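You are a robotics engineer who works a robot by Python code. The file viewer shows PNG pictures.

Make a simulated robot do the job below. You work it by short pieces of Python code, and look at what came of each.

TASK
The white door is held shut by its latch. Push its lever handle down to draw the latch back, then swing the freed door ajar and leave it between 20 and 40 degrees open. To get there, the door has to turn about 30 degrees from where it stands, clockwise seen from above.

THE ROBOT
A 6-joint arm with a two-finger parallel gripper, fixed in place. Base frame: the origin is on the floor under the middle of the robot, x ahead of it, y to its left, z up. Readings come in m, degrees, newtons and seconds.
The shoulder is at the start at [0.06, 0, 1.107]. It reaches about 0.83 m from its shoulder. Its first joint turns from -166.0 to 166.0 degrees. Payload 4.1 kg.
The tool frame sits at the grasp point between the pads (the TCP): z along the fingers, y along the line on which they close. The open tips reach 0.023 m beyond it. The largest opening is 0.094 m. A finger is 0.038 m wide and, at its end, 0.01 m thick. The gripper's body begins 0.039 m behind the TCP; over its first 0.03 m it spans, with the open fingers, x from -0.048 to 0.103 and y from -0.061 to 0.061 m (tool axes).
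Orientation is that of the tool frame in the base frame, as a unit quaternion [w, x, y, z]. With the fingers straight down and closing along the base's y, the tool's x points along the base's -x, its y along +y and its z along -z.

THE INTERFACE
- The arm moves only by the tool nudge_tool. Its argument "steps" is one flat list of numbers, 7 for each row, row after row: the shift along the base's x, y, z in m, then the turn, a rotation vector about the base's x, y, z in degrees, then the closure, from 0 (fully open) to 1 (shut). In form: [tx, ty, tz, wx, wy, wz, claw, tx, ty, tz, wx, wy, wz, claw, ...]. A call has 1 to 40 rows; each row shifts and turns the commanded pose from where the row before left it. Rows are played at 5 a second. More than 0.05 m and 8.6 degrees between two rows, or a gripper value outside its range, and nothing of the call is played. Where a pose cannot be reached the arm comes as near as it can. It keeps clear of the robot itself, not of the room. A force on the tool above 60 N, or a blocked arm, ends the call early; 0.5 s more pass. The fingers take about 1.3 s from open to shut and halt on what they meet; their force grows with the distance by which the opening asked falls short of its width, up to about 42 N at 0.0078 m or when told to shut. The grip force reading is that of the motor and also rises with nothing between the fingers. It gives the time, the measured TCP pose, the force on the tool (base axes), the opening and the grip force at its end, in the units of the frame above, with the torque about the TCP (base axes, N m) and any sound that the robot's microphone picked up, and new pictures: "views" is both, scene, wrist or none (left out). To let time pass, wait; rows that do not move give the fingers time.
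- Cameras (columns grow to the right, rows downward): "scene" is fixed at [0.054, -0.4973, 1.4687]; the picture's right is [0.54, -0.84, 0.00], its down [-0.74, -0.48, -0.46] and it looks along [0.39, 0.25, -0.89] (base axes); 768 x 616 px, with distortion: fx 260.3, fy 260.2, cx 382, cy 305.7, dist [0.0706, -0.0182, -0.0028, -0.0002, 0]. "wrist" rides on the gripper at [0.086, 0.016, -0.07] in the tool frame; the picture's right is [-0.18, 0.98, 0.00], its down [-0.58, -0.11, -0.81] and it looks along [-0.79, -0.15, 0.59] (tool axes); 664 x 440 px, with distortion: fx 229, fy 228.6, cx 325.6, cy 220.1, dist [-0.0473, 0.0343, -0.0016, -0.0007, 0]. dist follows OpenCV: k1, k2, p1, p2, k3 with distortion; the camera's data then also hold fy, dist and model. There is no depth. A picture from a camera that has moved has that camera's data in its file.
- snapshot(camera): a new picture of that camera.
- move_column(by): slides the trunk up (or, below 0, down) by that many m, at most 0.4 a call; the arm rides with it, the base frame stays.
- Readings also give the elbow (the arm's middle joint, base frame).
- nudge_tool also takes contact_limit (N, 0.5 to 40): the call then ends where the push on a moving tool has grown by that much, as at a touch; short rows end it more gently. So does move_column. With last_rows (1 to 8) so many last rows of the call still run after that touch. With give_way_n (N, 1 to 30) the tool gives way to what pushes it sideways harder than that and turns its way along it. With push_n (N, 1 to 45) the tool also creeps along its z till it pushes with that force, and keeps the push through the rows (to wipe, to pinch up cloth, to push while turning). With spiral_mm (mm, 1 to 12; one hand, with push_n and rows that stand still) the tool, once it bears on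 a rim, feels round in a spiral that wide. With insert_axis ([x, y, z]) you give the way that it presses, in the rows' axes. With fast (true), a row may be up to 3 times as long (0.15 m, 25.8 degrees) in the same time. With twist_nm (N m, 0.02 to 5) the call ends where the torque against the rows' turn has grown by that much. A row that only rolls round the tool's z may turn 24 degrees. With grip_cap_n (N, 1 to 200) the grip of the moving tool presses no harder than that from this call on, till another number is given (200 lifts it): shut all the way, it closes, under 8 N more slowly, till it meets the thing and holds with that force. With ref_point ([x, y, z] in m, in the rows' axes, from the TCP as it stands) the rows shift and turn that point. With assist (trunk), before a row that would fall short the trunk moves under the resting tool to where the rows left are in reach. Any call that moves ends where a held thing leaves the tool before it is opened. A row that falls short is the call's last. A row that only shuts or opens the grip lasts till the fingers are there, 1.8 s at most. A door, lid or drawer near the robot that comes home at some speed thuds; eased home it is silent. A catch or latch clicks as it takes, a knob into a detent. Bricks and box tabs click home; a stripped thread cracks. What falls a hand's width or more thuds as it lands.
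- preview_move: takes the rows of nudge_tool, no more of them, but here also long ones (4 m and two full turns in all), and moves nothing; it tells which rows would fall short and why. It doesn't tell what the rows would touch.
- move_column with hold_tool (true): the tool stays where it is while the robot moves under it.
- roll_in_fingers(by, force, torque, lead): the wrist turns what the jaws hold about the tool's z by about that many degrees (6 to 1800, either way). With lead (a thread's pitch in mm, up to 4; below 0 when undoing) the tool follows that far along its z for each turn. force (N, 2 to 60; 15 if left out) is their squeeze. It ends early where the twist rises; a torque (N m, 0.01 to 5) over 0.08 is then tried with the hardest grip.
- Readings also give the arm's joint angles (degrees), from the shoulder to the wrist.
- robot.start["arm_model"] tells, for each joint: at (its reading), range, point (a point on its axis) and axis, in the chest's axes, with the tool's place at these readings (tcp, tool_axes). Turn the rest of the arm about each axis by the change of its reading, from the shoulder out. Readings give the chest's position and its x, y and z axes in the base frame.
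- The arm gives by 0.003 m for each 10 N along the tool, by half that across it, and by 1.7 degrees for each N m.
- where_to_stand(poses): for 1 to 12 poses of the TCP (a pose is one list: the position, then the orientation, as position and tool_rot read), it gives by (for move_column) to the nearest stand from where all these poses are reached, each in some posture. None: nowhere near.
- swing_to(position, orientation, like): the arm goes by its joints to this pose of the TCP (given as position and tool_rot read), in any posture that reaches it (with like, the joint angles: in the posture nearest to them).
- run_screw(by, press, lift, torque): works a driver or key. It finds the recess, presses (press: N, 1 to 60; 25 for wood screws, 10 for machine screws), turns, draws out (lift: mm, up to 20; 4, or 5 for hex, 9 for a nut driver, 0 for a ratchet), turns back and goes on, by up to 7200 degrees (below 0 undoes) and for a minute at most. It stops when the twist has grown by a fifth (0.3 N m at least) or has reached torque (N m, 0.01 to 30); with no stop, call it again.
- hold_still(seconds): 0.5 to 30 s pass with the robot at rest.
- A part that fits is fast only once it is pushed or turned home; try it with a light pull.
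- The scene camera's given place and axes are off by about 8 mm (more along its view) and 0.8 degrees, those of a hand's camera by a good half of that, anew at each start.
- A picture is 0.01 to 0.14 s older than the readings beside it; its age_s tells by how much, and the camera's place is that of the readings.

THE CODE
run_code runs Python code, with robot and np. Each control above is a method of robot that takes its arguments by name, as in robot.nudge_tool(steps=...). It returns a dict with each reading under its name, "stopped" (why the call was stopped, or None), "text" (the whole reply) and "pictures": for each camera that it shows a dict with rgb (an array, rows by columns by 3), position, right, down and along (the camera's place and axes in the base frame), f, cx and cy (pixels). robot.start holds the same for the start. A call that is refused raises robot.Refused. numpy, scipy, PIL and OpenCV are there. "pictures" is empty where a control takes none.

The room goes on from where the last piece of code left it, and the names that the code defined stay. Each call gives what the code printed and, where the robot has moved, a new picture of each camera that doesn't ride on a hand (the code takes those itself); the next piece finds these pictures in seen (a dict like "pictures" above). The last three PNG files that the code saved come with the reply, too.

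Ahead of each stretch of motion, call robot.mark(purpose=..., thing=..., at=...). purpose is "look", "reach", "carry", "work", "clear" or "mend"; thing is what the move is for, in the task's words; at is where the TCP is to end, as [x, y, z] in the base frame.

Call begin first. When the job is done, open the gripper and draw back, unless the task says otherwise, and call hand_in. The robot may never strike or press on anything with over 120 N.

Request:
begin()

```text
The code runs in /workdir/runs/start0.
time_s: 0.0
position: [0.2367, -0.3316, 1.1861]
tool_rot: [0.001, 0.0, 1.0, 0.0]
contact_force: [-0.5, 0.5, -0.5]
ft_torque: [0.01, 0.03, -0.05]
grip_width: 0.0939
grasp_force: 0.1
joint angles: [62.1, 1.0, 0.0, 104.5, 0.0, 74.4, -62.1]
elbow: [0.0803, -0.0351, 1.4186]
trunk travel left (down, up): [-0.537, 0.053]
chest position: [-0.0008, 0.0001, 1.1068]
chest axes: [[1.0, 0.0004, 0.0], [-0.0004, 1.0, 0.0], [0.0, 0.0, 1.0]]
at 0 s; pictures: scene
```

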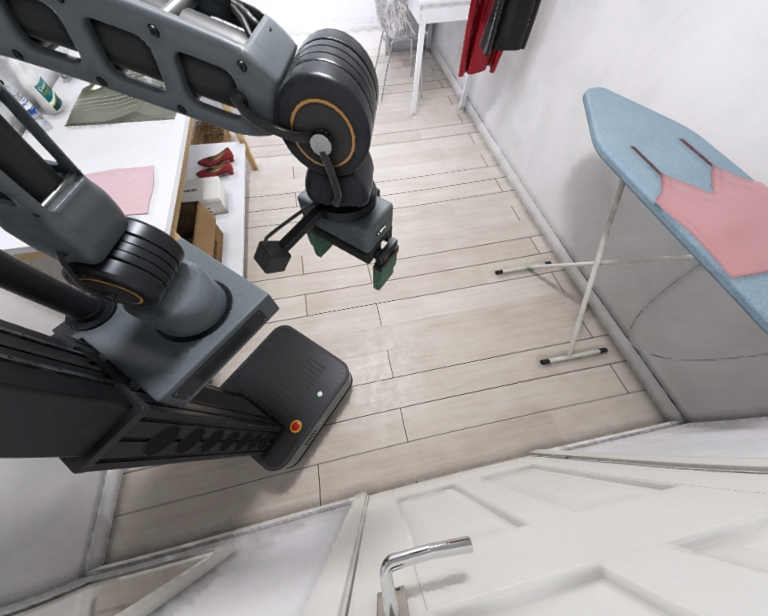

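```python
import cv2, json
from PIL import Image
print({k:v for k,v in robot.start.items() if k not in('pictures','text')})
s=robot.snapshot(camera='scene'); w=robot.snapshot(camera='wrist')
for r in (s,w):
    for k,p in r['pictures'].items():
        print(k,{a:b for a,b in p.items() if a!='rgb'})
S0=s['pictures']['scene'];W0=w['pictures']['wrist']
Image.fromarray(S0['rgb']).resize((1536,1232),Image.LANCZOS).save('s0.png')
Image.fromarray(S0['rgb'][470:616,300:520]).resize((1320,876),Image.LANCZOS).save('s0c.png')
Image.fromarray(W0['rgb']).save('w0.png')
```

```text
{'stopped': None, 'time_s': 0.0, 'position': [0.2367, -0.3316, 1.1861], 'tool_rot': [0.001, 0.0, 1.0, 0.0], 'contact_force': [-0.5, 0.5, -0.5], 'ft_torque': [0.01, 0.03, -0.05], 'grip_width': 0.0939, 'grasp_force': 0.1, 'joint angles': [62.1, 1.0, 0.0, 104.5, 0.0, 74.4, -62.1], 'elbow': [0.0803, -0.0351, 1.4186], 'trunk travel left (down, up)': [-0.537, 0.053], 'chest position': [-0.0008, 0.0001, 1.1068], 'chest axes': [[1.0, 0.0004, 0.0], [-0.0004, 1.0, 0.0], [0.0, 0.0, 1.0]], 'arm_model': {'at': [62.06, 1.03, 0.0, 104.54, 0.0, 74.43, -62.08], 'range': [[-164.0, 164.0], [-84.0, 118.0], [0.0, 0.0], [2.0, 147.0], [-164.0, 164.0], [-115.0, 115.0], [-172.0, 172.0]], 'point': [[0.06, 0.0, -0.1608], [0.06, 0.0, 0.0001], [0.0608, -0.0015, 0.0937], [0.0797, -0.037, 0.3115], [0.1329, -0.1373, 0.3175], [0.2363, -0.3322, 0.256], [0.2362, -0.3322, 0.186]], 'axis': [[0.0, 0.0, -1.0], [0.8834, 0.4686, 0.0], [0.0, 0.0, 0.0], [0.8834, 0.4686, 0.0], [0.4514, -0.851, -0.2684], [0.8834, 0.4686, -0.0001], [-0.0001, 0.0, -1.0]], 'slides': [False, False, False, False, False, False, False], 'tcp': [0.2362, -0.3322, 0.079], 'tool_axes': [[-1.0, -0.0005, 0.0001], [-0.0005, 1.0, 0.0], [-0.0001, 0.0, -1.0]]}}
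scene {'position': array([ 0.054 , -0.4973,  1.4687]), 'right': array([ 0.5444, -0.8388,  0.    ]), 'down': array([-0.7429, -0.4821, -0.4644]), 'along': array([ 0.3896,  0.2528, -0.8856]), 'f': 260.3, 'cx': 382.0, 'cy': 305.7, 'fy': 260.2, 'dist': array([ 0.0706, -0.0182, -0.0028, -0.0002,  0.    ]), 'model': 'radial', 'age_s': 0.014}
wrist {'position': array([ 0.1496, -0.3161,  1.2559]), 'right': array([1.825e-01, 9.833e-01, 4.000e-04]), 'down': array([ 0.5805, -0.108 ,  0.8071]), 'along': array([ 0.7936, -0.147 , -0.5904]), 'f': 229.0, 'cx': 325.6, 'cy': 220.1, 'fy': 228.6, 'dist': array([-0.0473,  0.0343, -0.0016, -0.0007,  0.    ]), 'model': 'radial', 'age_s': 0.036}
at 0 s; pictures: s0.png, s0c.png, w0.png
```

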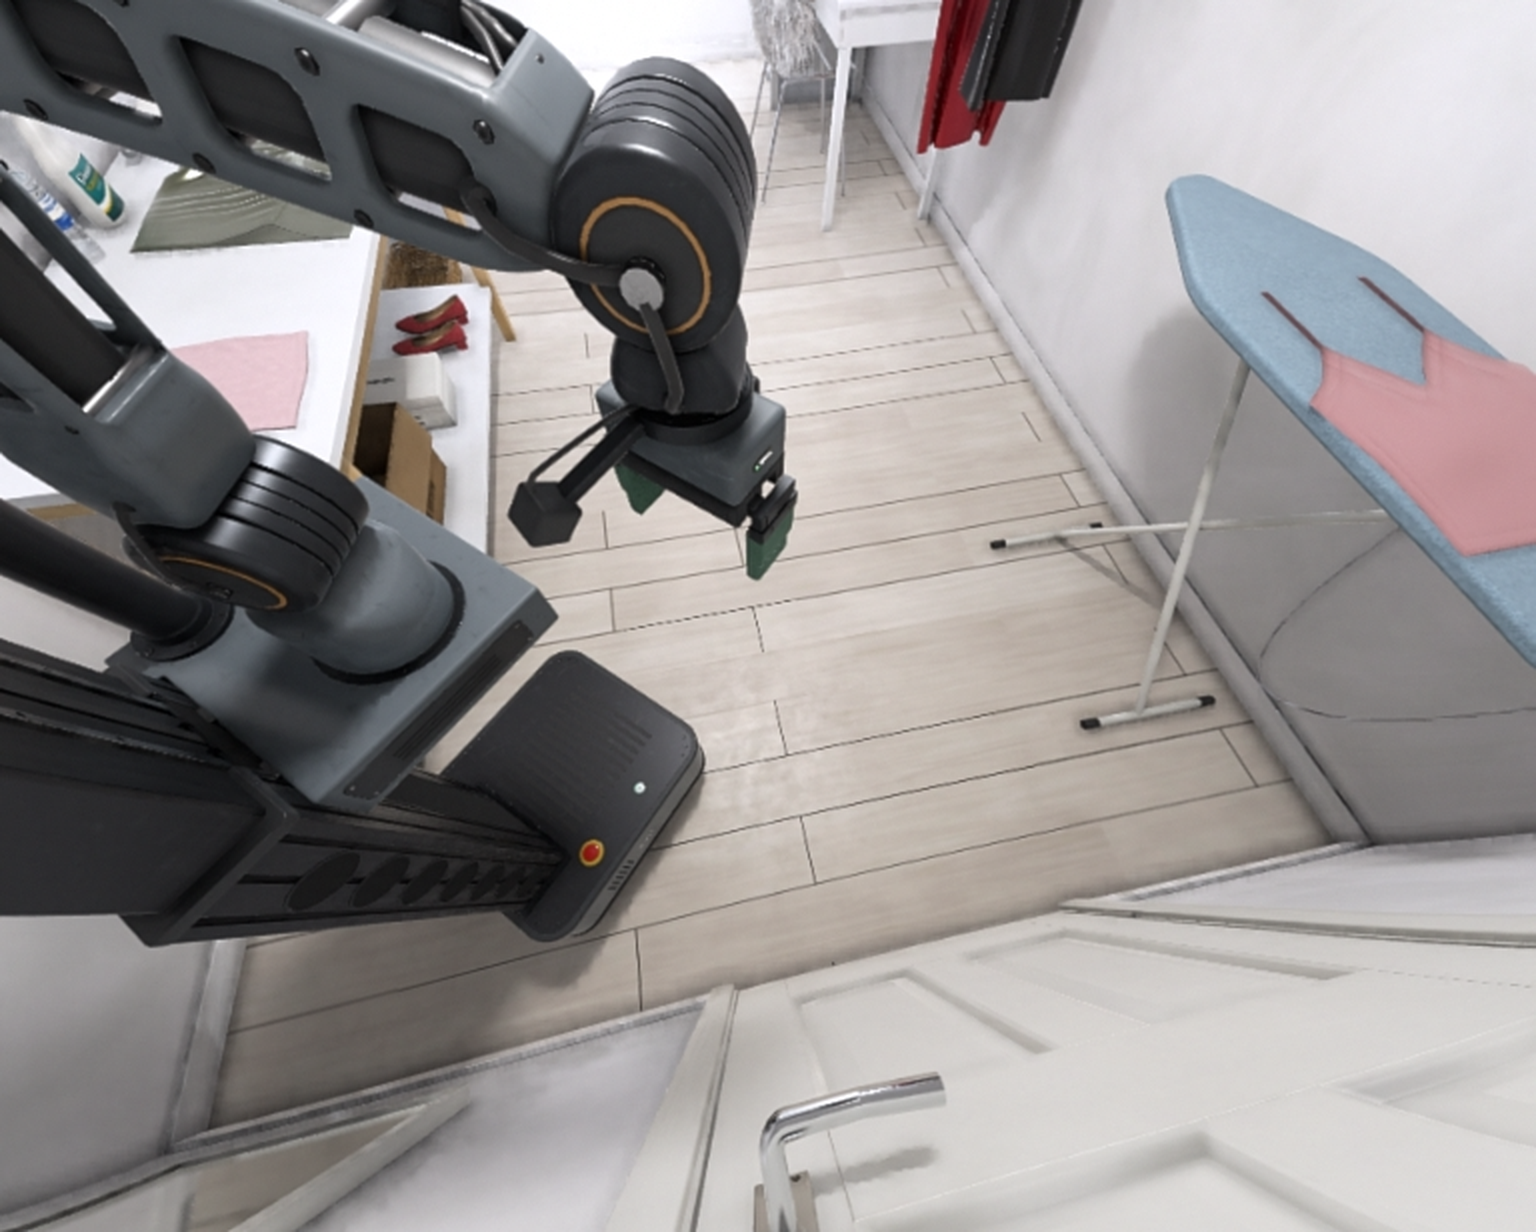

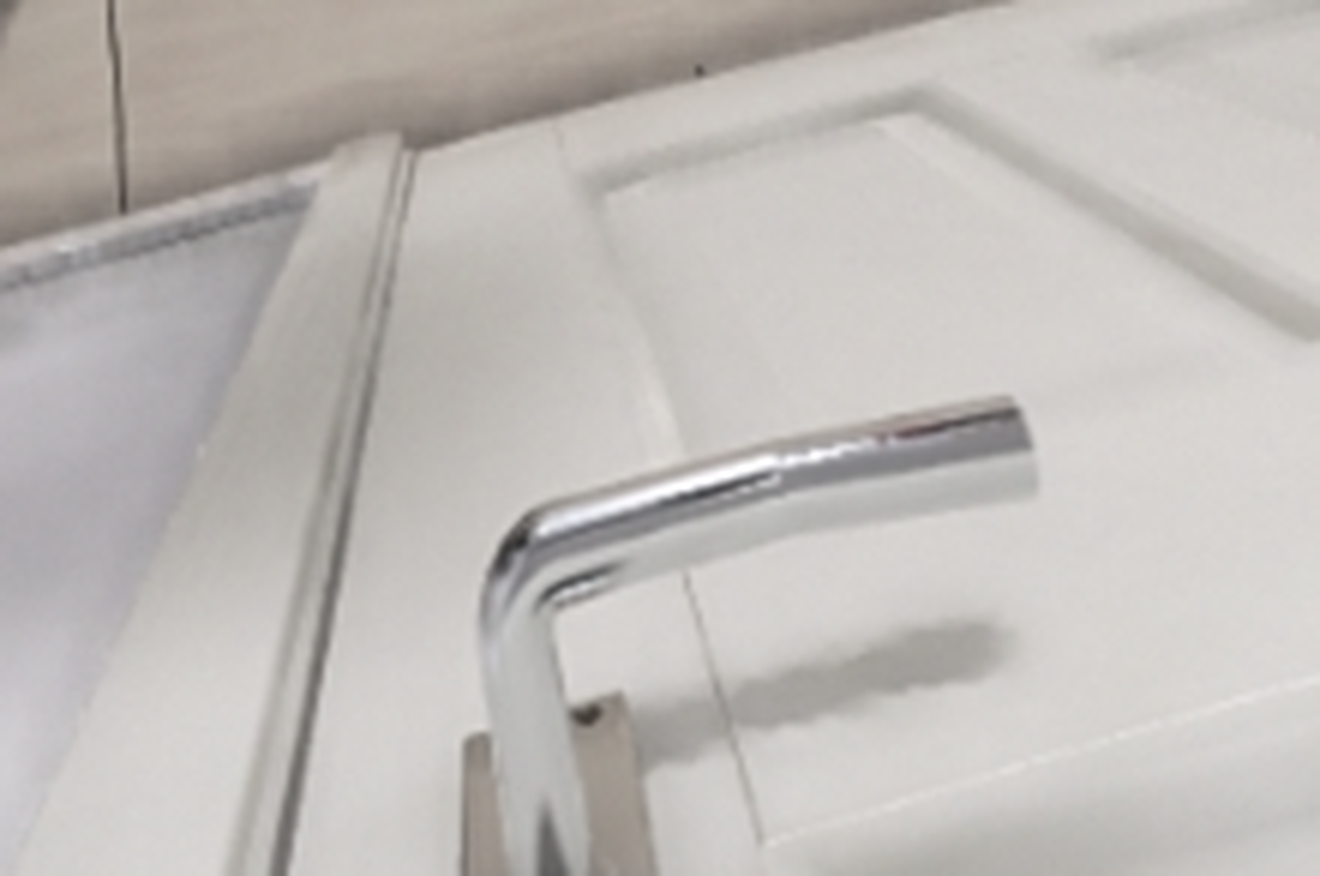

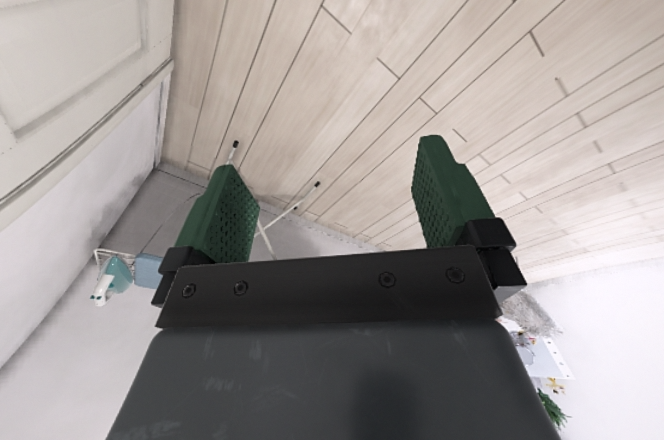

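```python
def ray(p,u,v):
    K=np.array([[p['f'],0,p['cx']],[0,p['fy'],p['cy']],[0,0,1]])
    x=cv2.undistortPointsIter(np.array([[[u,v]]],float),K,np.array(p['dist']),None,None,(3,100,1e-9))[0,0]
    d=x[0]*np.array(p['right'])+x[1]*np.array(p['down'])+np.array(p['along'])
    return np.array(p['position']),d/np.linalg.norm(d)
def onz(p,u,v,z=0):
    o,d=ray(p,u,v); return o+d*(z-o[2])/d[2]
def proj(p,X):
    X=np.atleast_2d(X)-np.array(p['position'])
    R=np.array([p['right'],p['down'],p['along']])
    K=np.array([[p['f'],0,p['cx']],[0,p['fy'],p['cy']],[0,0,1]])
    return cv2.projectPoints((X@R.T).astype(float),np.zeros(3),np.zeros(3),K,np.array(p['dist']))[0][:,0]
np.set_printoptions(precision=4,suppress=True)
for n,uv in dict(doorL=(369.5,495),d1=(416.7,482.3),d2=(467,470),doorR=(530,454),trimL=(357,494),trimL2=(366.5,492),trimR=(531,451),corner=(672,421),skirt=(200,540)).items():
    print(n,onz(S0,*uv))
for z in (0.9,0.95,1.0,1.05,1.1):
    print(z,[onz(S0,*uv,z) for uv in [(471,544),(430,551),(388,563),(390,612)]])
Image.fromarray(S0['rgb'][400:520,480:768]).resize((1440,600),Image.LANCZOS).save('a.png')
Image.fromarray(W0['rgb'][0:260,0:260]).resize((1040,1040),Image.LANCZOS).save('b.png')
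```

```text
doorL [-0.143 -0.558  0.   ]
d1 [ 0.014  -0.7142  0.    ]
d2 [ 0.1853 -0.8876  0.    ]
doorR [ 0.4116 -1.1089 -0.    ]
trimL [-0.1707 -0.5084  0.    ]
trimL2 [-0.1416 -0.5405  0.    ]
trimR [ 0.4265 -1.109   0.    ]
corner [ 0.9356 -1.6301  0.    ]
skirt [-0.6426 -0.0446  0.    ]
0.9 [array([ 0.0163, -0.6936,  0.9   ]), array([-0.0278, -0.6423,  0.9   ]), array([-0.0763, -0.5933,  0.9   ]), array([-0.1186, -0.6235,  0.9   ])]
0.95 [array([ 0.0196, -0.6763,  0.95  ]), array([-0.0206, -0.6295,  0.95  ]), array([-0.0649, -0.5848,  0.95  ]), array([-0.1035, -0.6124,  0.95  ])]
1.0 [array([ 0.0229, -0.6591,  1.    ]), array([-0.0134, -0.6168,  1.    ]), array([-0.0534, -0.5764,  1.    ]), array([-0.0883, -0.6013,  1.    ])]
1.05 [array([ 0.0262, -0.6418,  1.05  ]), array([-0.0062, -0.604 ,  1.05  ]), array([-0.0419, -0.5679,  1.05  ]), array([-0.0731, -0.5902,  1.05  ])]
1.1 [array([ 0.0295, -0.6245,  1.1   ]), array([ 0.001 , -0.5913,  1.1   ]), array([-0.0305, -0.5595,  1.1   ]), array([-0.0579, -0.5791,  1.1   ])]
at 0 s; pictures: a.png, b.png
```

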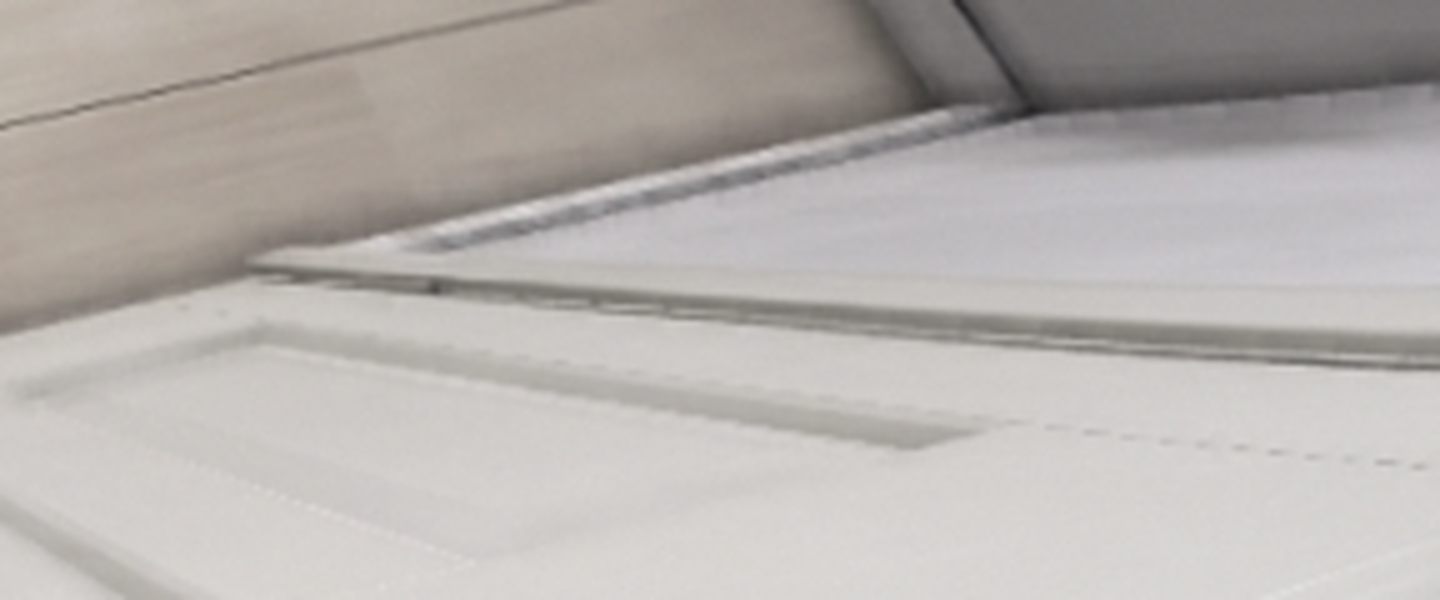

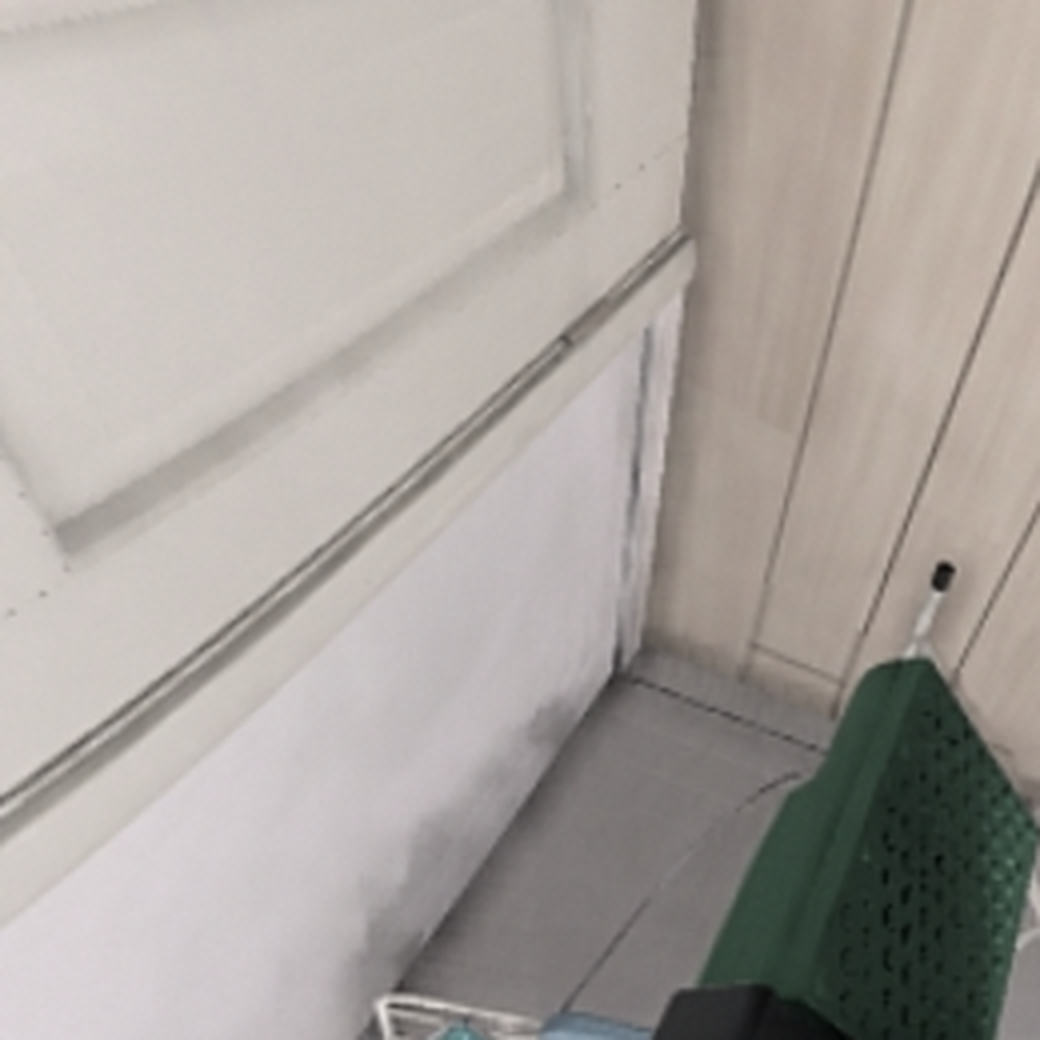

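```python
from scipy.spatial.transform import Rotation as Rot, Slerp
from scipy.optimize import least_squares
AM=robot.start['arm_model']
def fk(q,chest=np.array([0,0,1.1068])):
    R=np.eye(3);T=np.zeros(3);pts=[]
    for i in range(7):
        a=np.array(AM['axis'][i]);p=np.array(AM['point'][i]);pts.append(R@p+T+chest)
        if np.linalg.norm(a)<.1: continue
        Ri=Rot.from_rotvec(a/np.linalg.norm(a)*np.radians(q[i]-AM['at'][i])).as_matrix()
        T=T+R@(p-Ri@p);R=R@Ri
    return R@np.array(AM['tcp'])+T+chest,R@np.array(AM['tool_axes']).T,pts
def ik(P,Rm,q0):
    idx=[0,1,3,4,5,6]
    def f(x):
        q=np.zeros(7);q[idx]=x;p,R,_=fk(q)
        return np.r_[(p-P)*5,Rot.from_matrix(R@Rm.T).as_rotvec()]
    r=least_squares(f,np.array(q0)[idx]);q=np.zeros(7);q[idx]=r.x;return q,r.cost
def q2R(q): return Rot.from_quat([q[1],q[2],q[3],q[0]]).as_matrix()
def R2q(R): x=Rot.from_matrix(R).as_quat(); return [x[3],x[0],x[1],x[2]]
def rot(ax,deg): return Rot.from_rotvec(np.array(ax)/np.linalg.norm(ax)*np.radians(deg)).as_matrix()
Z=np.array([0,0,1.]);t=np.array([0.709,-0.705,0]);t/=np.linalg.norm(t);n=np.cross(Z,t)
H=np.array([0.412,-1.109,0]);G=np.array([0.0,-0.622,1.02]);PV=G-0.07*t
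RG=np.c_[-t,-Z,-n]
P0=np.array(robot.start['position']);R0=q2R(robot.start['tool_rot'])
def line(Pa,Ra,Pb,Rb,N,ease=True):
    out=[];rv=Rot.from_matrix(Rb@Ra.T).as_rotvec()
    for i in range(1,N+1):
        s=i/N
        if ease: s=0.4*s+0.6*(3*s*s-2*s**3)
        out.append((Pa+(Pb-Pa)*s,Rot.from_rotvec(rv*s).as_matrix()@Ra))
    return out
def rows(Pa,Ra,path,claw):
    st=[];cl=np.broadcast_to(claw,len(path))
    for (P,R),c in zip(path,cl):
        st+=list(P-Pa)+list(np.degrees(Rot.from_matrix(R@Ra.T).as_rotvec()))+[c];Pa,Ra=P,R
    return [float(x) for x in st]
PRE=G+0.11*n-0.025*t
q=robot.start['joint angles']
for P,R in line(P0,R0,PRE,RG,8)+[(G,RG)]:
    q,c=ik(P,R,q);print(P,q.round(0),round(c,6))
for a in (20,45):
    Q=rot(n,a);q,c=ik(PV+Q@(G-PV),Q@RG,q);print('lever',a,q.round(0))
for a in (5,10,20,25,30,33):
    Q=rot(Z,-a);q,c=ik(H+Q@(G-H),Q@RG,q);print('door',a,H+Q@(G-H),q.round(0),fk(q)[2][3])
Q=rot(Z,-30)
for d in (0.04,0.08,0.12):
    q,c=ik(H+Q@(G+d*n-H),Q@RG,q);print('back',d,q.round(0))
```

```text
[ 0.2233 -0.3464  1.1735] [ 62.   0.   0. 108.  -6.  68. -58.] 0.0
[ 0.2024 -0.3693  1.1539] [ 63.  -0.   0. 113. -17.  57. -48.] 0.0
[ 0.1766 -0.3978  1.1297] [ 63.   2.   0. 118. -36.  47. -29.] 0.0
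[ 0.1483 -0.429   1.1031] [ 64.   7.   0. 123. -64.  42.   1.] 0.0
[ 0.1199 -0.4602  1.0764] [ 66.  16.   0. 124. -91.  48.  32.] 0.0
[ 0.0941 -0.4886  1.0522] [  69.   27.    0.  121. -107.   60.   52.] 0.0
[ 0.0732 -0.5116  1.0326] [  71.   37.    0.  116. -113.   71.   62.] 0.0
[ 0.0598 -0.5264  1.02  ] [  73.   44.    0.  111. -116.   78.   67.] 0.0
[ 0.    -0.622  1.02 ] [  83.   53.    0.   91. -122.   68.   59.] 0.0
lever 20 [  83.   55.    0.   90. -123.   70.   42.]
lever 45 [  84.   58.    0.   92. -125.   71.   21.]
door 5 [ 0.044  -0.5879  1.02  ] [  76.   51.    0.   94. -112.   75.   58.] [ 0.1249 -0.2575  1.2749]
door 10 [ 0.0908 -0.5579  1.02  ] [  69.   51.    0.   94. -102.   82.   56.] [ 0.1554 -0.2478  1.2749]
door 20 [ 0.1914 -0.5105  1.02  ] [ 56.  56.   0.  84. -83.  96.  50.] [ 0.2149 -0.231   1.2531]
door 25 [ 0.2444 -0.4935  1.02  ] [ 51.  61.   0.  74. -77. 103.  46.] [ 0.2425 -0.2251  1.2284]
door 30 [ 0.2987 -0.4812  1.02  ] [ 47.  68.   0.  58. -73. 112.  39.] [ 0.2681 -0.2209  1.1883]
door 33 [ 0.3317 -0.4762  1.02  ] [ 45.  76.   0.  43. -73. 119.  33.] [ 0.2817 -0.2187  1.1485]
back 0.04 [ 43.  73.   0.  47. -73. 117.  35.]
back 0.08 [ 40.  82.   0.  31. -75. 121.  27.]
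back 0.12 [ 37.  91.   0.  13. -80. 124.  17.]
at 0 s; pictures: none, as the robot has not moved
```

```python
for yaw in (15,20,25):
    RG=rot(Z,yaw)@np.c_[-t,-Z,-n]
    PRE=G-0.11*RG[:,2]+0.02*RG[:,0]
    print('yaw',yaw,RG[:,2],PRE)
    q=robot.start['joint angles']
    for P,R in line(P0,R0,PRE,RG,8)+[(G,RG)]:
        q,c=ik(P,R,q);print(P,q.round(0),round(c,6))
    for a in (45,):
        Q=rot(n,a);q,c=ik(PV+Q@(G-PV),Q@RG,q);print('lever',a,q.round(0))
    for a in (10,20,30,33):
        Q=rot(Z,-a);q,c=ik(H+Q@(G-H),Q@RG,q);print('door',a,H+Q@(G-H),q.round(0),fk(q)[2][3])
    Q=rot(Z,-30)
    for d in (0.04,0.08,0.12):
        q,c=ik(H+Q@(G-d*RG[:,2]-H),Q@RG,q);print('back',d,q.round(0))
```

```text
yaw 15 [-0.4975 -0.8674  0.    ] [ 0.0374 -0.5166  1.02  ]
[ 0.2216 -0.3456  1.1735] [ 63.  -0.   0. 108.  -5.  67. -59.] 0.0
[ 0.1981 -0.3674  1.1539] [ 64.  -2.   0. 114. -15.  55. -52.] 0.0
[ 0.169  -0.3945  1.1297] [ 66.  -1.   0. 122. -32.  41. -37.] 0.0
[ 0.137  -0.4241  1.1031] [ 68.   2.   0. 128. -67.  31.  -2.] 0.0
[ 0.1051 -0.4537  1.0764] [  71.   11.    0.  131. -108.   38.   41.] 0.0
[ 0.076  -0.4808  1.0522] [  75.   22.    0.  130. -128.   53.   63.] 0.0
[ 0.0525 -0.5026  1.0326] [  78.   32.    0.  126. -136.   67.   73.] 0.0
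[ 0.0374 -0.5166  1.02  ] [  80.   39.    0.  122. -138.   76.   77.] 0.0
[ 0.    -0.622  1.02 ] [  87.   49.    0.   99. -142.   63.   71.] 0.0
lever 45 [  87.   51.    0.   99. -135.   57.   25.]
door 10 [ 0.0908 -0.5579  1.02  ] [  71.   46.    0.  105. -118.   75.   65.] [ 0.141  -0.237   1.2966]
door 20 [ 0.1914 -0.5105  1.02  ] [ 56.  50.   0.  97. -95.  87.  57.] [ 0.2061 -0.217   1.2809]
door 30 [ 0.2987 -0.4812  1.02  ] [ 45.  60.   0.  74. -79. 100.  46.] [ 0.2642 -0.2044  1.2304]
door 33 [ 0.3317 -0.4762  1.02  ] [ 43.  65.   0.  64. -77. 106.  41.] [ 0.2799 -0.2025  1.2037]
back 0.04 [ 41.  62.   0.  70. -77. 104.  44.]
back 0.08 [ 37.  65.   0.  65. -75. 107.  42.]
back 0.12 [ 34.  68.   0.  58. -74. 111.  39.]
yaw 20 [-0.4201 -0.9075  0.    ] [ 0.0281 -0.5138  1.02  ]
[ 0.2209 -0.3454  1.1735] [ 63.  -1.   0. 109.  -5.  67. -60.] 0.0
[ 0.1963 -0.3669  1.1539] [ 65.  -2.   0. 115. -14.  54. -54.] 0.0
[ 0.1658 -0.3935  1.1297] [ 67.  -2.   0. 123. -31.  39. -40.] 0.0
[ 0.1324 -0.4227  1.1031] [ 70.   1.   0. 129. -68.  28.  -3.] 0.0
[ 0.099  -0.4519  1.0764] [  74.    9.    0.  133. -116.   34.   45.] 0.0
[ 0.0685 -0.4785  1.0522] [  78.   20.    0.  132. -137.   51.   68.] 0.0
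[ 0.0439 -0.5     1.0326] [  81.   31.    0.  129. -144.   66.   77.] 0.0
[ 0.0281 -0.5138  1.02  ] [  83.   38.    0.  125. -147.   75.   81.] 0.0
[ 0.    -0.622  1.02 ] [  88.   48.    0.  101. -150.   62.   75.] 0.0
lever 45 [  88.   49.    0.  101. -139.   51.   27.]
door 10 [ 0.0908 -0.5579  1.02  ] [  72.   45.    0.  108. -124.   74.   68.] [ 0.135  -0.2343  1.3023]
door 20 [ 0.1914 -0.5105  1.02  ] [  56.   48.    0.  101. -100.   84.   59.] [ 0.202  -0.2133  1.2887]
door 30 [ 0.2987 -0.4812  1.02  ] [ 45.  58.   0.  79. -83.  97.  48.] [ 0.2617 -0.1994  1.2421]
door 33 [ 0.3317 -0.4762  1.02  ] [ 42.  63.   0.  69. -79. 102.  43.] [ 0.2779 -0.1973  1.2179]
back 0.04 [ 41.  59.   0.  77. -80. 100.  47.]
back 0.08 [ 37.  61.   0.  73. -77. 103.  45.]
back 0.12 [ 33.  63.   0.  68. -75. 106.  43.]
yaw 25 [-0.3394 -0.9407  0.    ] [ 0.0185 -0.5117  1.02  ]
[ 0.2202 -0.3453  1.1735] [ 63.  -1.   0. 109.  -4.  66. -60.] 0.0
[ 0.1944 -0.3665  1.1539] [ 65.  -3.   0. 116. -13.  53. -56.] 0.0
[ 0.1626 -0.3928  1.1297] [ 68.  -3.   0. 123. -29.  37. -43.] 0.0
[ 0.1276 -0.4217  1.1031] [ 72.  -0.   0. 131. -69.  24.  -5.] 0.0
[ 0.0927 -0.4505  1.0764] [  76.    8.    0.  135. -125.   31.   50.] 0.0
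[ 0.0608 -0.4768  1.0522] [  81.   19.    0.  134. -146.   50.   72.] 0.0
[ 0.0351 -0.4981  1.0326] [  85.   30.    0.  131. -154.   66.   80.] 0.0
[ 0.0185 -0.5117  1.02  ] [  87.   37.    0.  127. -156.   75.   84.] 0.0
[ 0.    -0.622  1.02 ] [  90.   47.    0.  102. -157.   62.   79.] 0.0
lever 45 [  90.   47.    0.  102. -143.   46.   29.]
door 10 [ 0.0908 -0.5579  1.02  ] [  74.   44.    0.  110. -131.   72.   71.] [ 0.1283 -0.2322  1.3073]
door 20 [ 0.1914 -0.5105  1.02  ] [  57.   46.    0.  104. -105.   82.   62.] [ 0.1974 -0.2101  1.2959]
door 30 [ 0.2987 -0.4812  1.02  ] [ 44.  56.   0.  84. -86.  93.  50.] [ 0.2586 -0.1948  1.253 ]
door 33 [ 0.3317 -0.4762  1.02  ] [ 42.  60.   0.  75. -82.  98.  45.] [ 0.2752 -0.1925  1.2308]
back 0.04 [ 40.  56.   0.  82. -83.  96.  49.]
back 0.08 [ 36.  58.   0.  80. -80.  99.  48.]
back 0.12 [ 32.  59.   0.  76. -77. 102.  47.]
at 0 s; pictures: none, as the robot has not moved
```

```python
yaw=15
RG=rot(Z,yaw)@np.c_[-t,-Z,-n]
PRE=G-0.11*RG[:,2]+0.02*RG[:,0]
path=line(P0,R0,PRE,RG,18)
st=rows(P0,R0,path,0.0)
pv=robot.preview_move(steps=st);print(pv['text'])
```

```text
every row is in reach
at 0 s; pictures: scene
```

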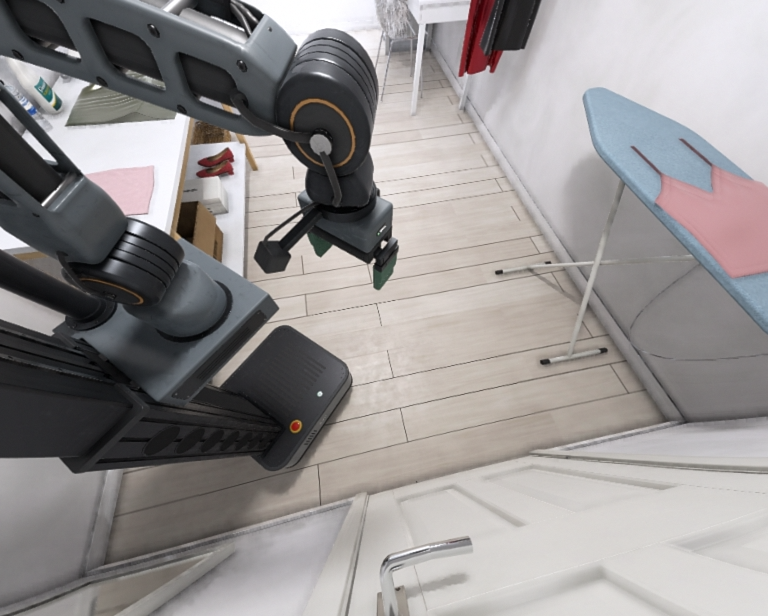

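```python
robot.mark(purpose='reach',thing='lever handle',at=[float(x) for x in PRE])
r=robot.nudge_tool(steps=st,views='both');print(r['text'])
S1=r['pictures']['scene'];W1=r['pictures']['wrist']
Image.fromarray(W1['rgb']).resize((1328,880),Image.LANCZOS).save('w1.png')
```

```text
time_s: 4.2
position: [0.0361, -0.5182, 1.0186]
tool_rot: [0.183, -0.183, -0.683, 0.683]
contact_force: [0.3, 0.2, -0.4]
ft_torque: [-0.01, -0.02, 0.0]
grip_width: 0.0939
grasp_force: 0.0
joint angles: [79.8, 39.4, 0.0, 121.6, -138.2, 75.5, 77.5]
elbow: [0.101, -0.2231, 1.3258]
joints allow a turn about the tool's z of: [90.0, -250.0]
trunk travel left (down, up): [-0.537, 0.053]
chest position: [-0.0009, 0.0001, 1.1068]
chest axes: [[1.0, 0.0, 0.0001], [0.0, 1.0, -0.0001], [-0.0001, 0.0001, 1.0]]
at 4 s; pictures: scene, w1.png
```

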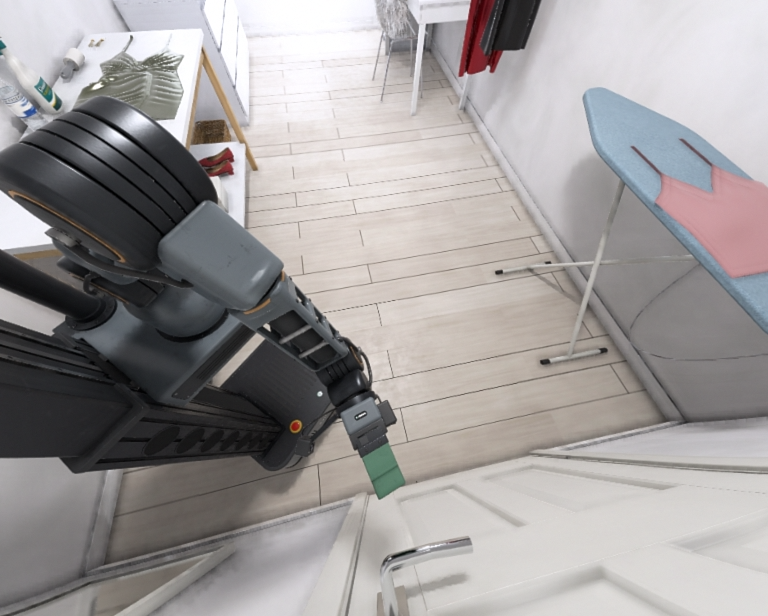

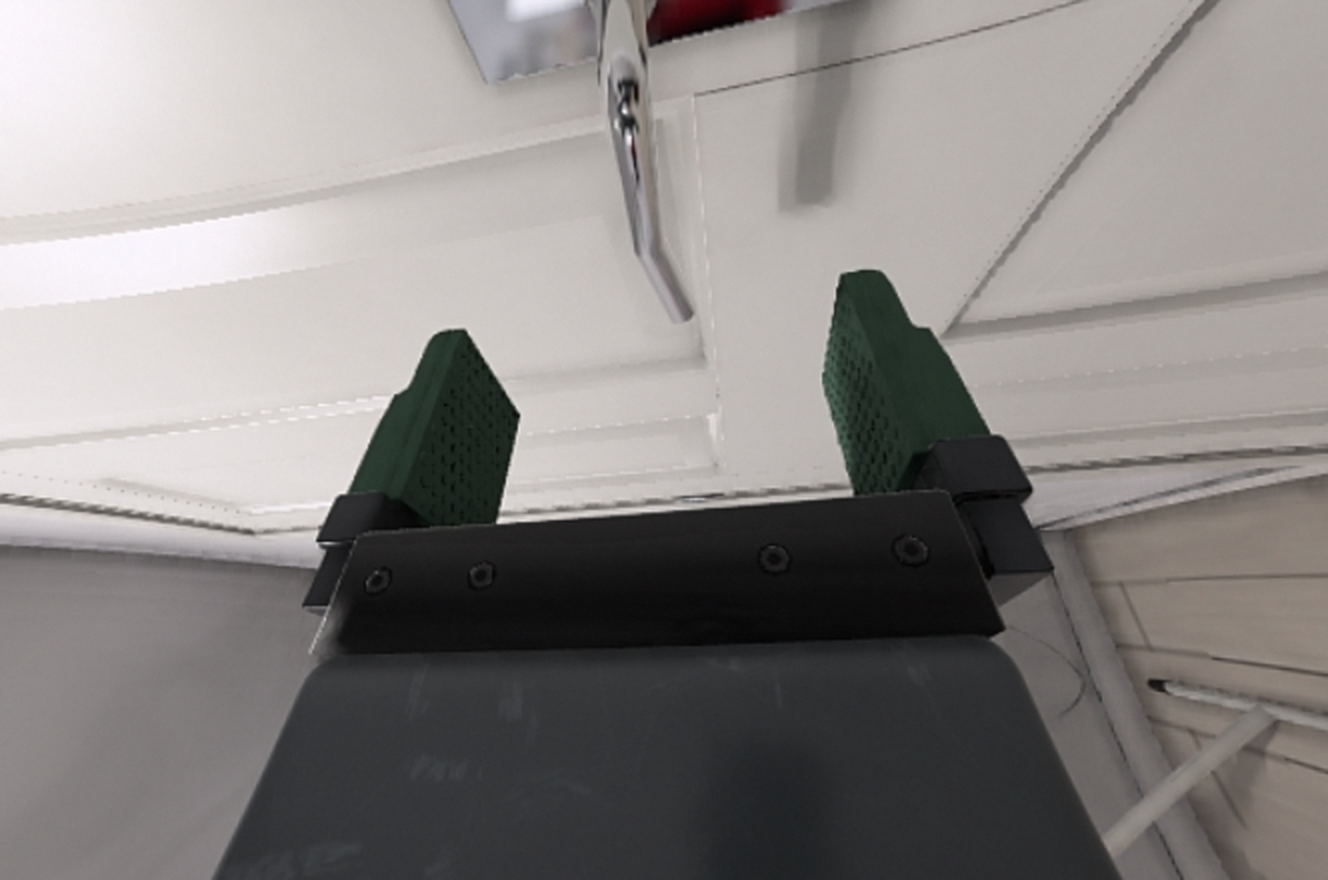

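```python
def tri(*obs):
    A=np.zeros((3,3));b=np.zeros(3);rs=[]
    for p,uv in obs:
        o,d=ray(p,*uv);M=np.eye(3)-np.outer(d,d);A+=M;b+=M@o;rs.append((o,M))
    X=np.linalg.solve(A,b);return X,[round(float(np.linalg.norm(M@(X-o))),4) for o,M in rs]
def crop(p,u0,v0,u1,v1,k,name):
    Image.fromarray(p['rgb'][v0:v1,u0:u1]).resize(((u1-u0)*k,(v1-v0)*k),Image.BICUBIC).save(name)
crop(W1,220,0,440,180,6,'a.png');crop(S1,330,430,500,616,6,'b.png');crop(W1,300,220,560,290,5,'c.png')
print({a:b for a,b in W1.items() if a!='rgb'})
for nm,a,b in [('tip',(471,544.5),(341,159)),('bend',(430,551),(324,124)),('elbow',(388,563),(312,42)),('panelcorner',(427,610.5),(347,47.5))]:
    X,e=tri((S1,a),(W1,b));print(nm,X,e,'t',X@t,'n',X@n)
```

```text
{'position': array([-0.003 , -0.4146,  1.0032]), 'right': array([ 0.1596, -0.0926, -0.9829]), 'down': array([0.9069, 0.407 , 0.1089]), 'along': array([ 0.39  , -0.9087,  0.1489]), 'f': 229.0, 'cx': 325.6, 'cy': 220.1, 'fy': 228.6, 'dist': array([-0.0473,  0.0343, -0.0016, -0.0007,  0.    ]), 'model': 'radial', 'age_s': 0.046}
tip [ 0.0286 -0.6527  1.0162] [0.0051, 0.0051] t 0.4804961280683208 n -0.442690303349459
bend [-0.0059 -0.6106  1.0237] [0.004, 0.004] t 0.4263498702079942 n -0.4371906337732298
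elbow [-0.0477 -0.5734  1.0192] [0.0013, 0.0013] t 0.3704830171139369 n -0.4402978662163627
panelcorner [-0.0593 -0.6394  0.9987] [0.0036, 0.0036] t 0.4087513849754614 n -0.4952354502319444
at 4 s; pictures: a.png, b.png, c.png
```

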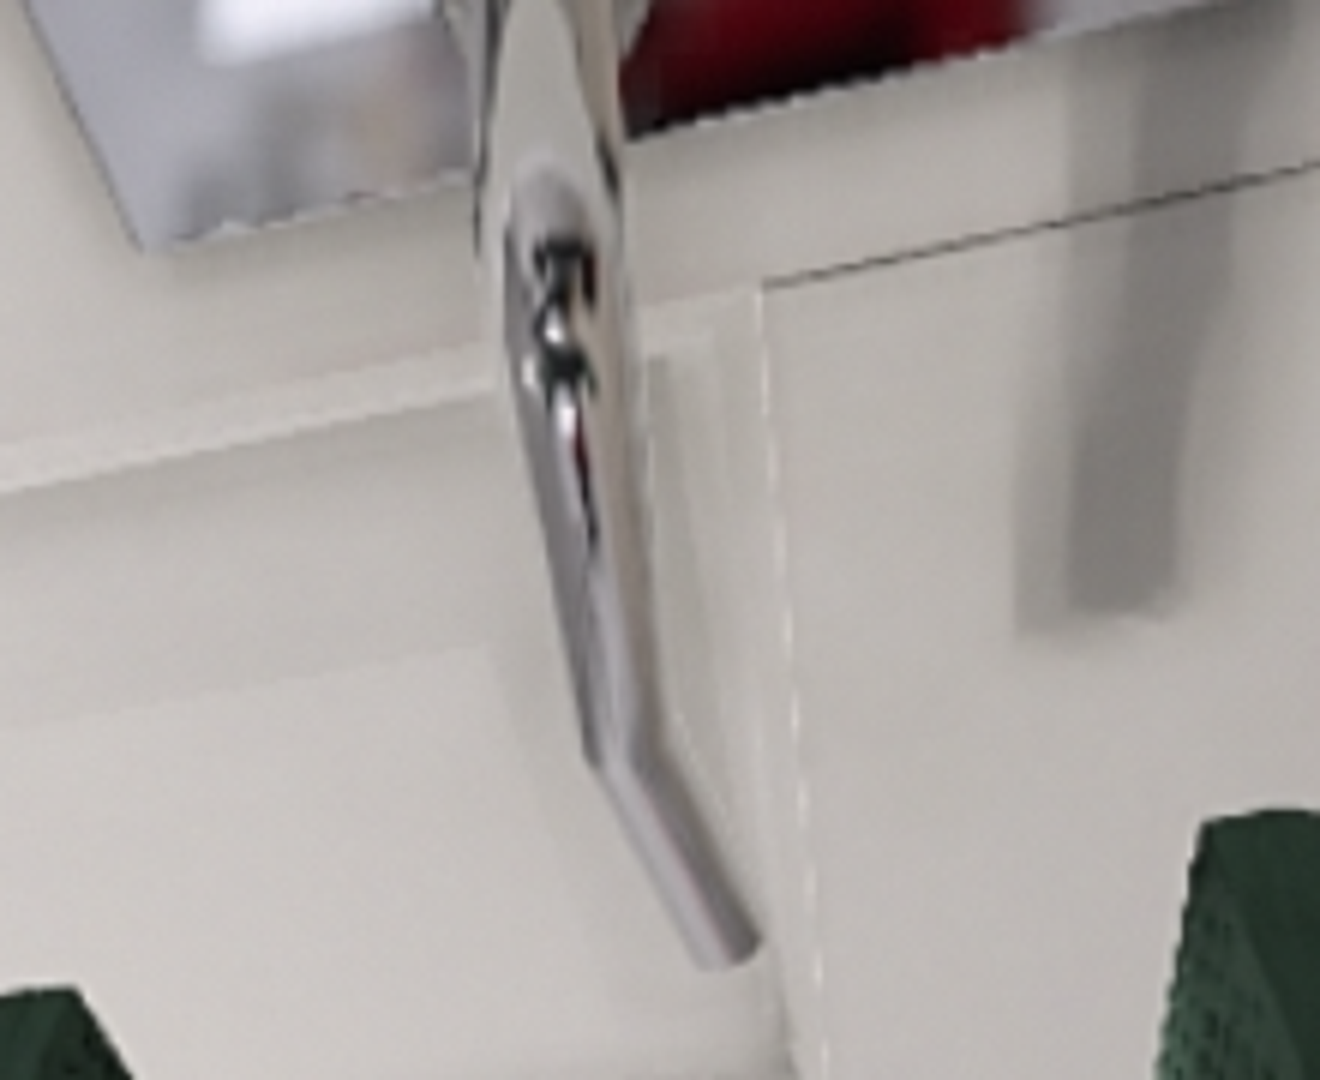

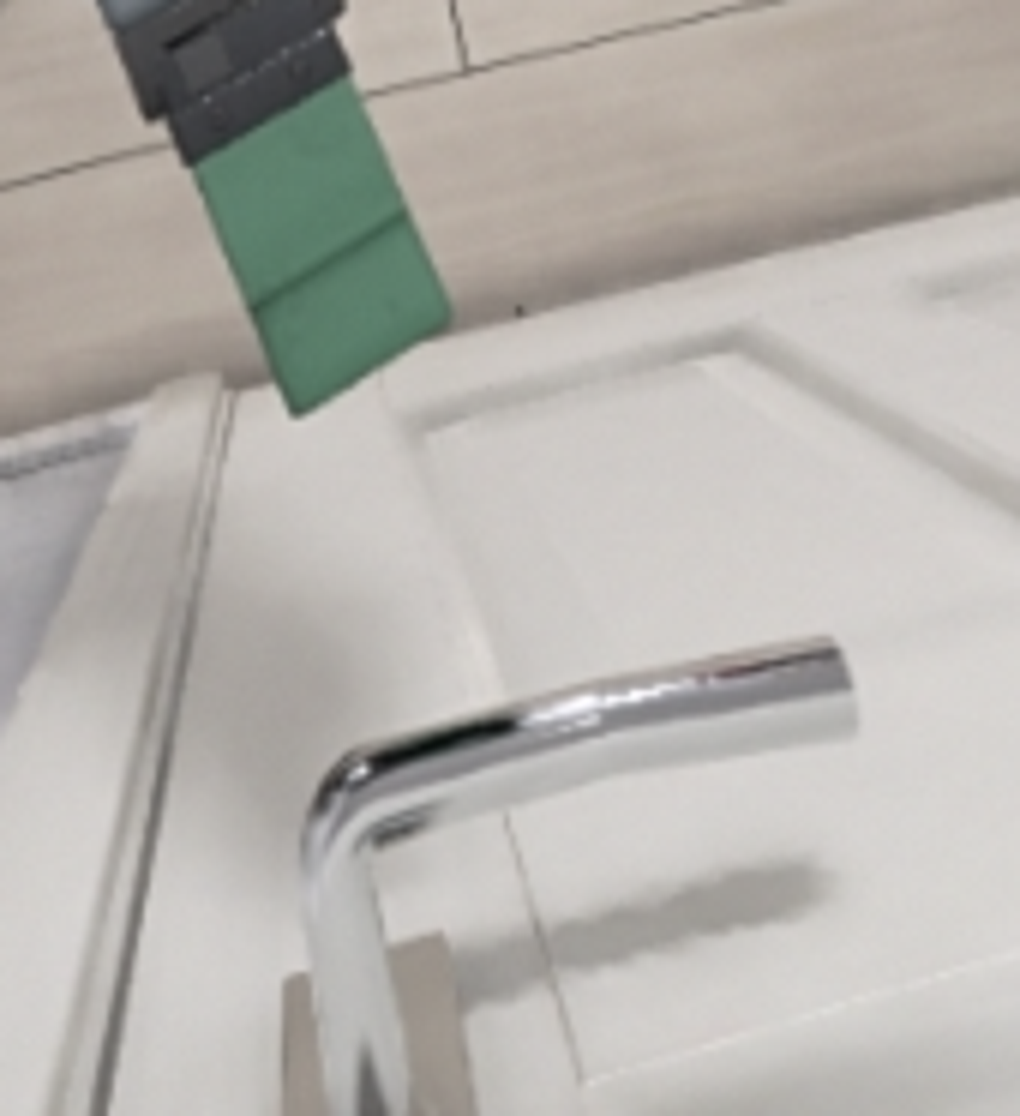

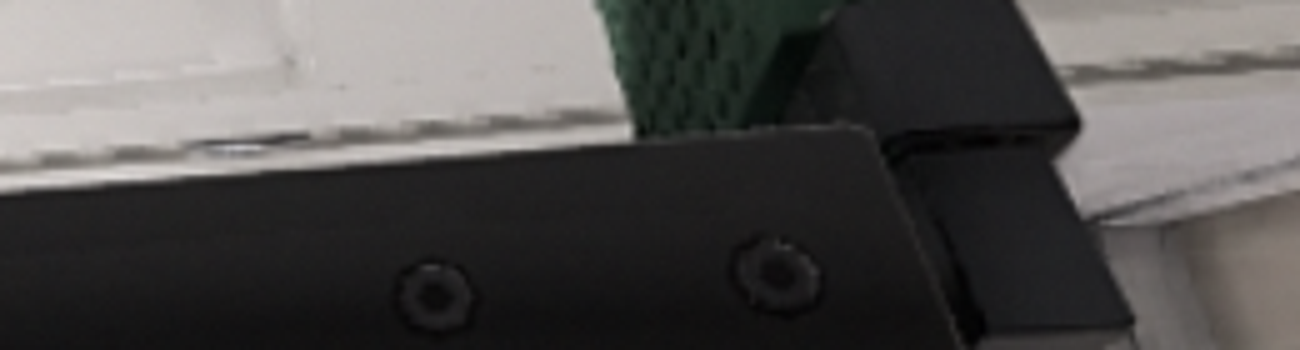

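```python
P1=np.array(r['position']);R1=q2R(r['tool_rot'])
print('scene1',proj(S1,[P1+R1@np.array(v) for v in [(0.019,-0.057,0.023),(-0.019,-0.057,0.023)]]),'seen (379,499.2),(405.3,483.2)')
print('wrist',proj(W1,[P1+R1@np.array(v) for v in [(0.019,-0.047,0.023),(-0.019,-0.047,0.023),(0.019,0.047,0.023),(-0.019,0.047,0.023)]]),'seen (232,164.5),(259.5,207),(420,136.5),(411,188)')
print('scene0',proj(S0,[P0+R0@np.array(v) for v in [(0.019,-0.057,0.023),(-0.019,-0.057,0.023),(0.019,-0.047,0.023),(0.019,0.047,0.023),(0.019,0.057,0.023)]]))
crop(S0,290,210,410,300,10,'a.png');crop(W1,180,110,480,270,4,'b.png')
```

```text
scene1 [[383.0581 497.5305]
 [410.3411 479.9095]] seen (379,499.2),(405.3,483.2)
wrist [[230.6245 162.9473]
 [260.5426 208.6413]
 [420.7289 132.9749]
 [411.5503 190.031 ]] seen (232,164.5),(259.5,207),(420,136.5),(411,188)
scene0 [[380.5351 282.5843]
 [394.925  263.8535]
 [374.546  279.2889]
 [321.6639 250.0621]
 [316.3544 247.1157]]
at 4 s; pictures: a.png, b.png
```

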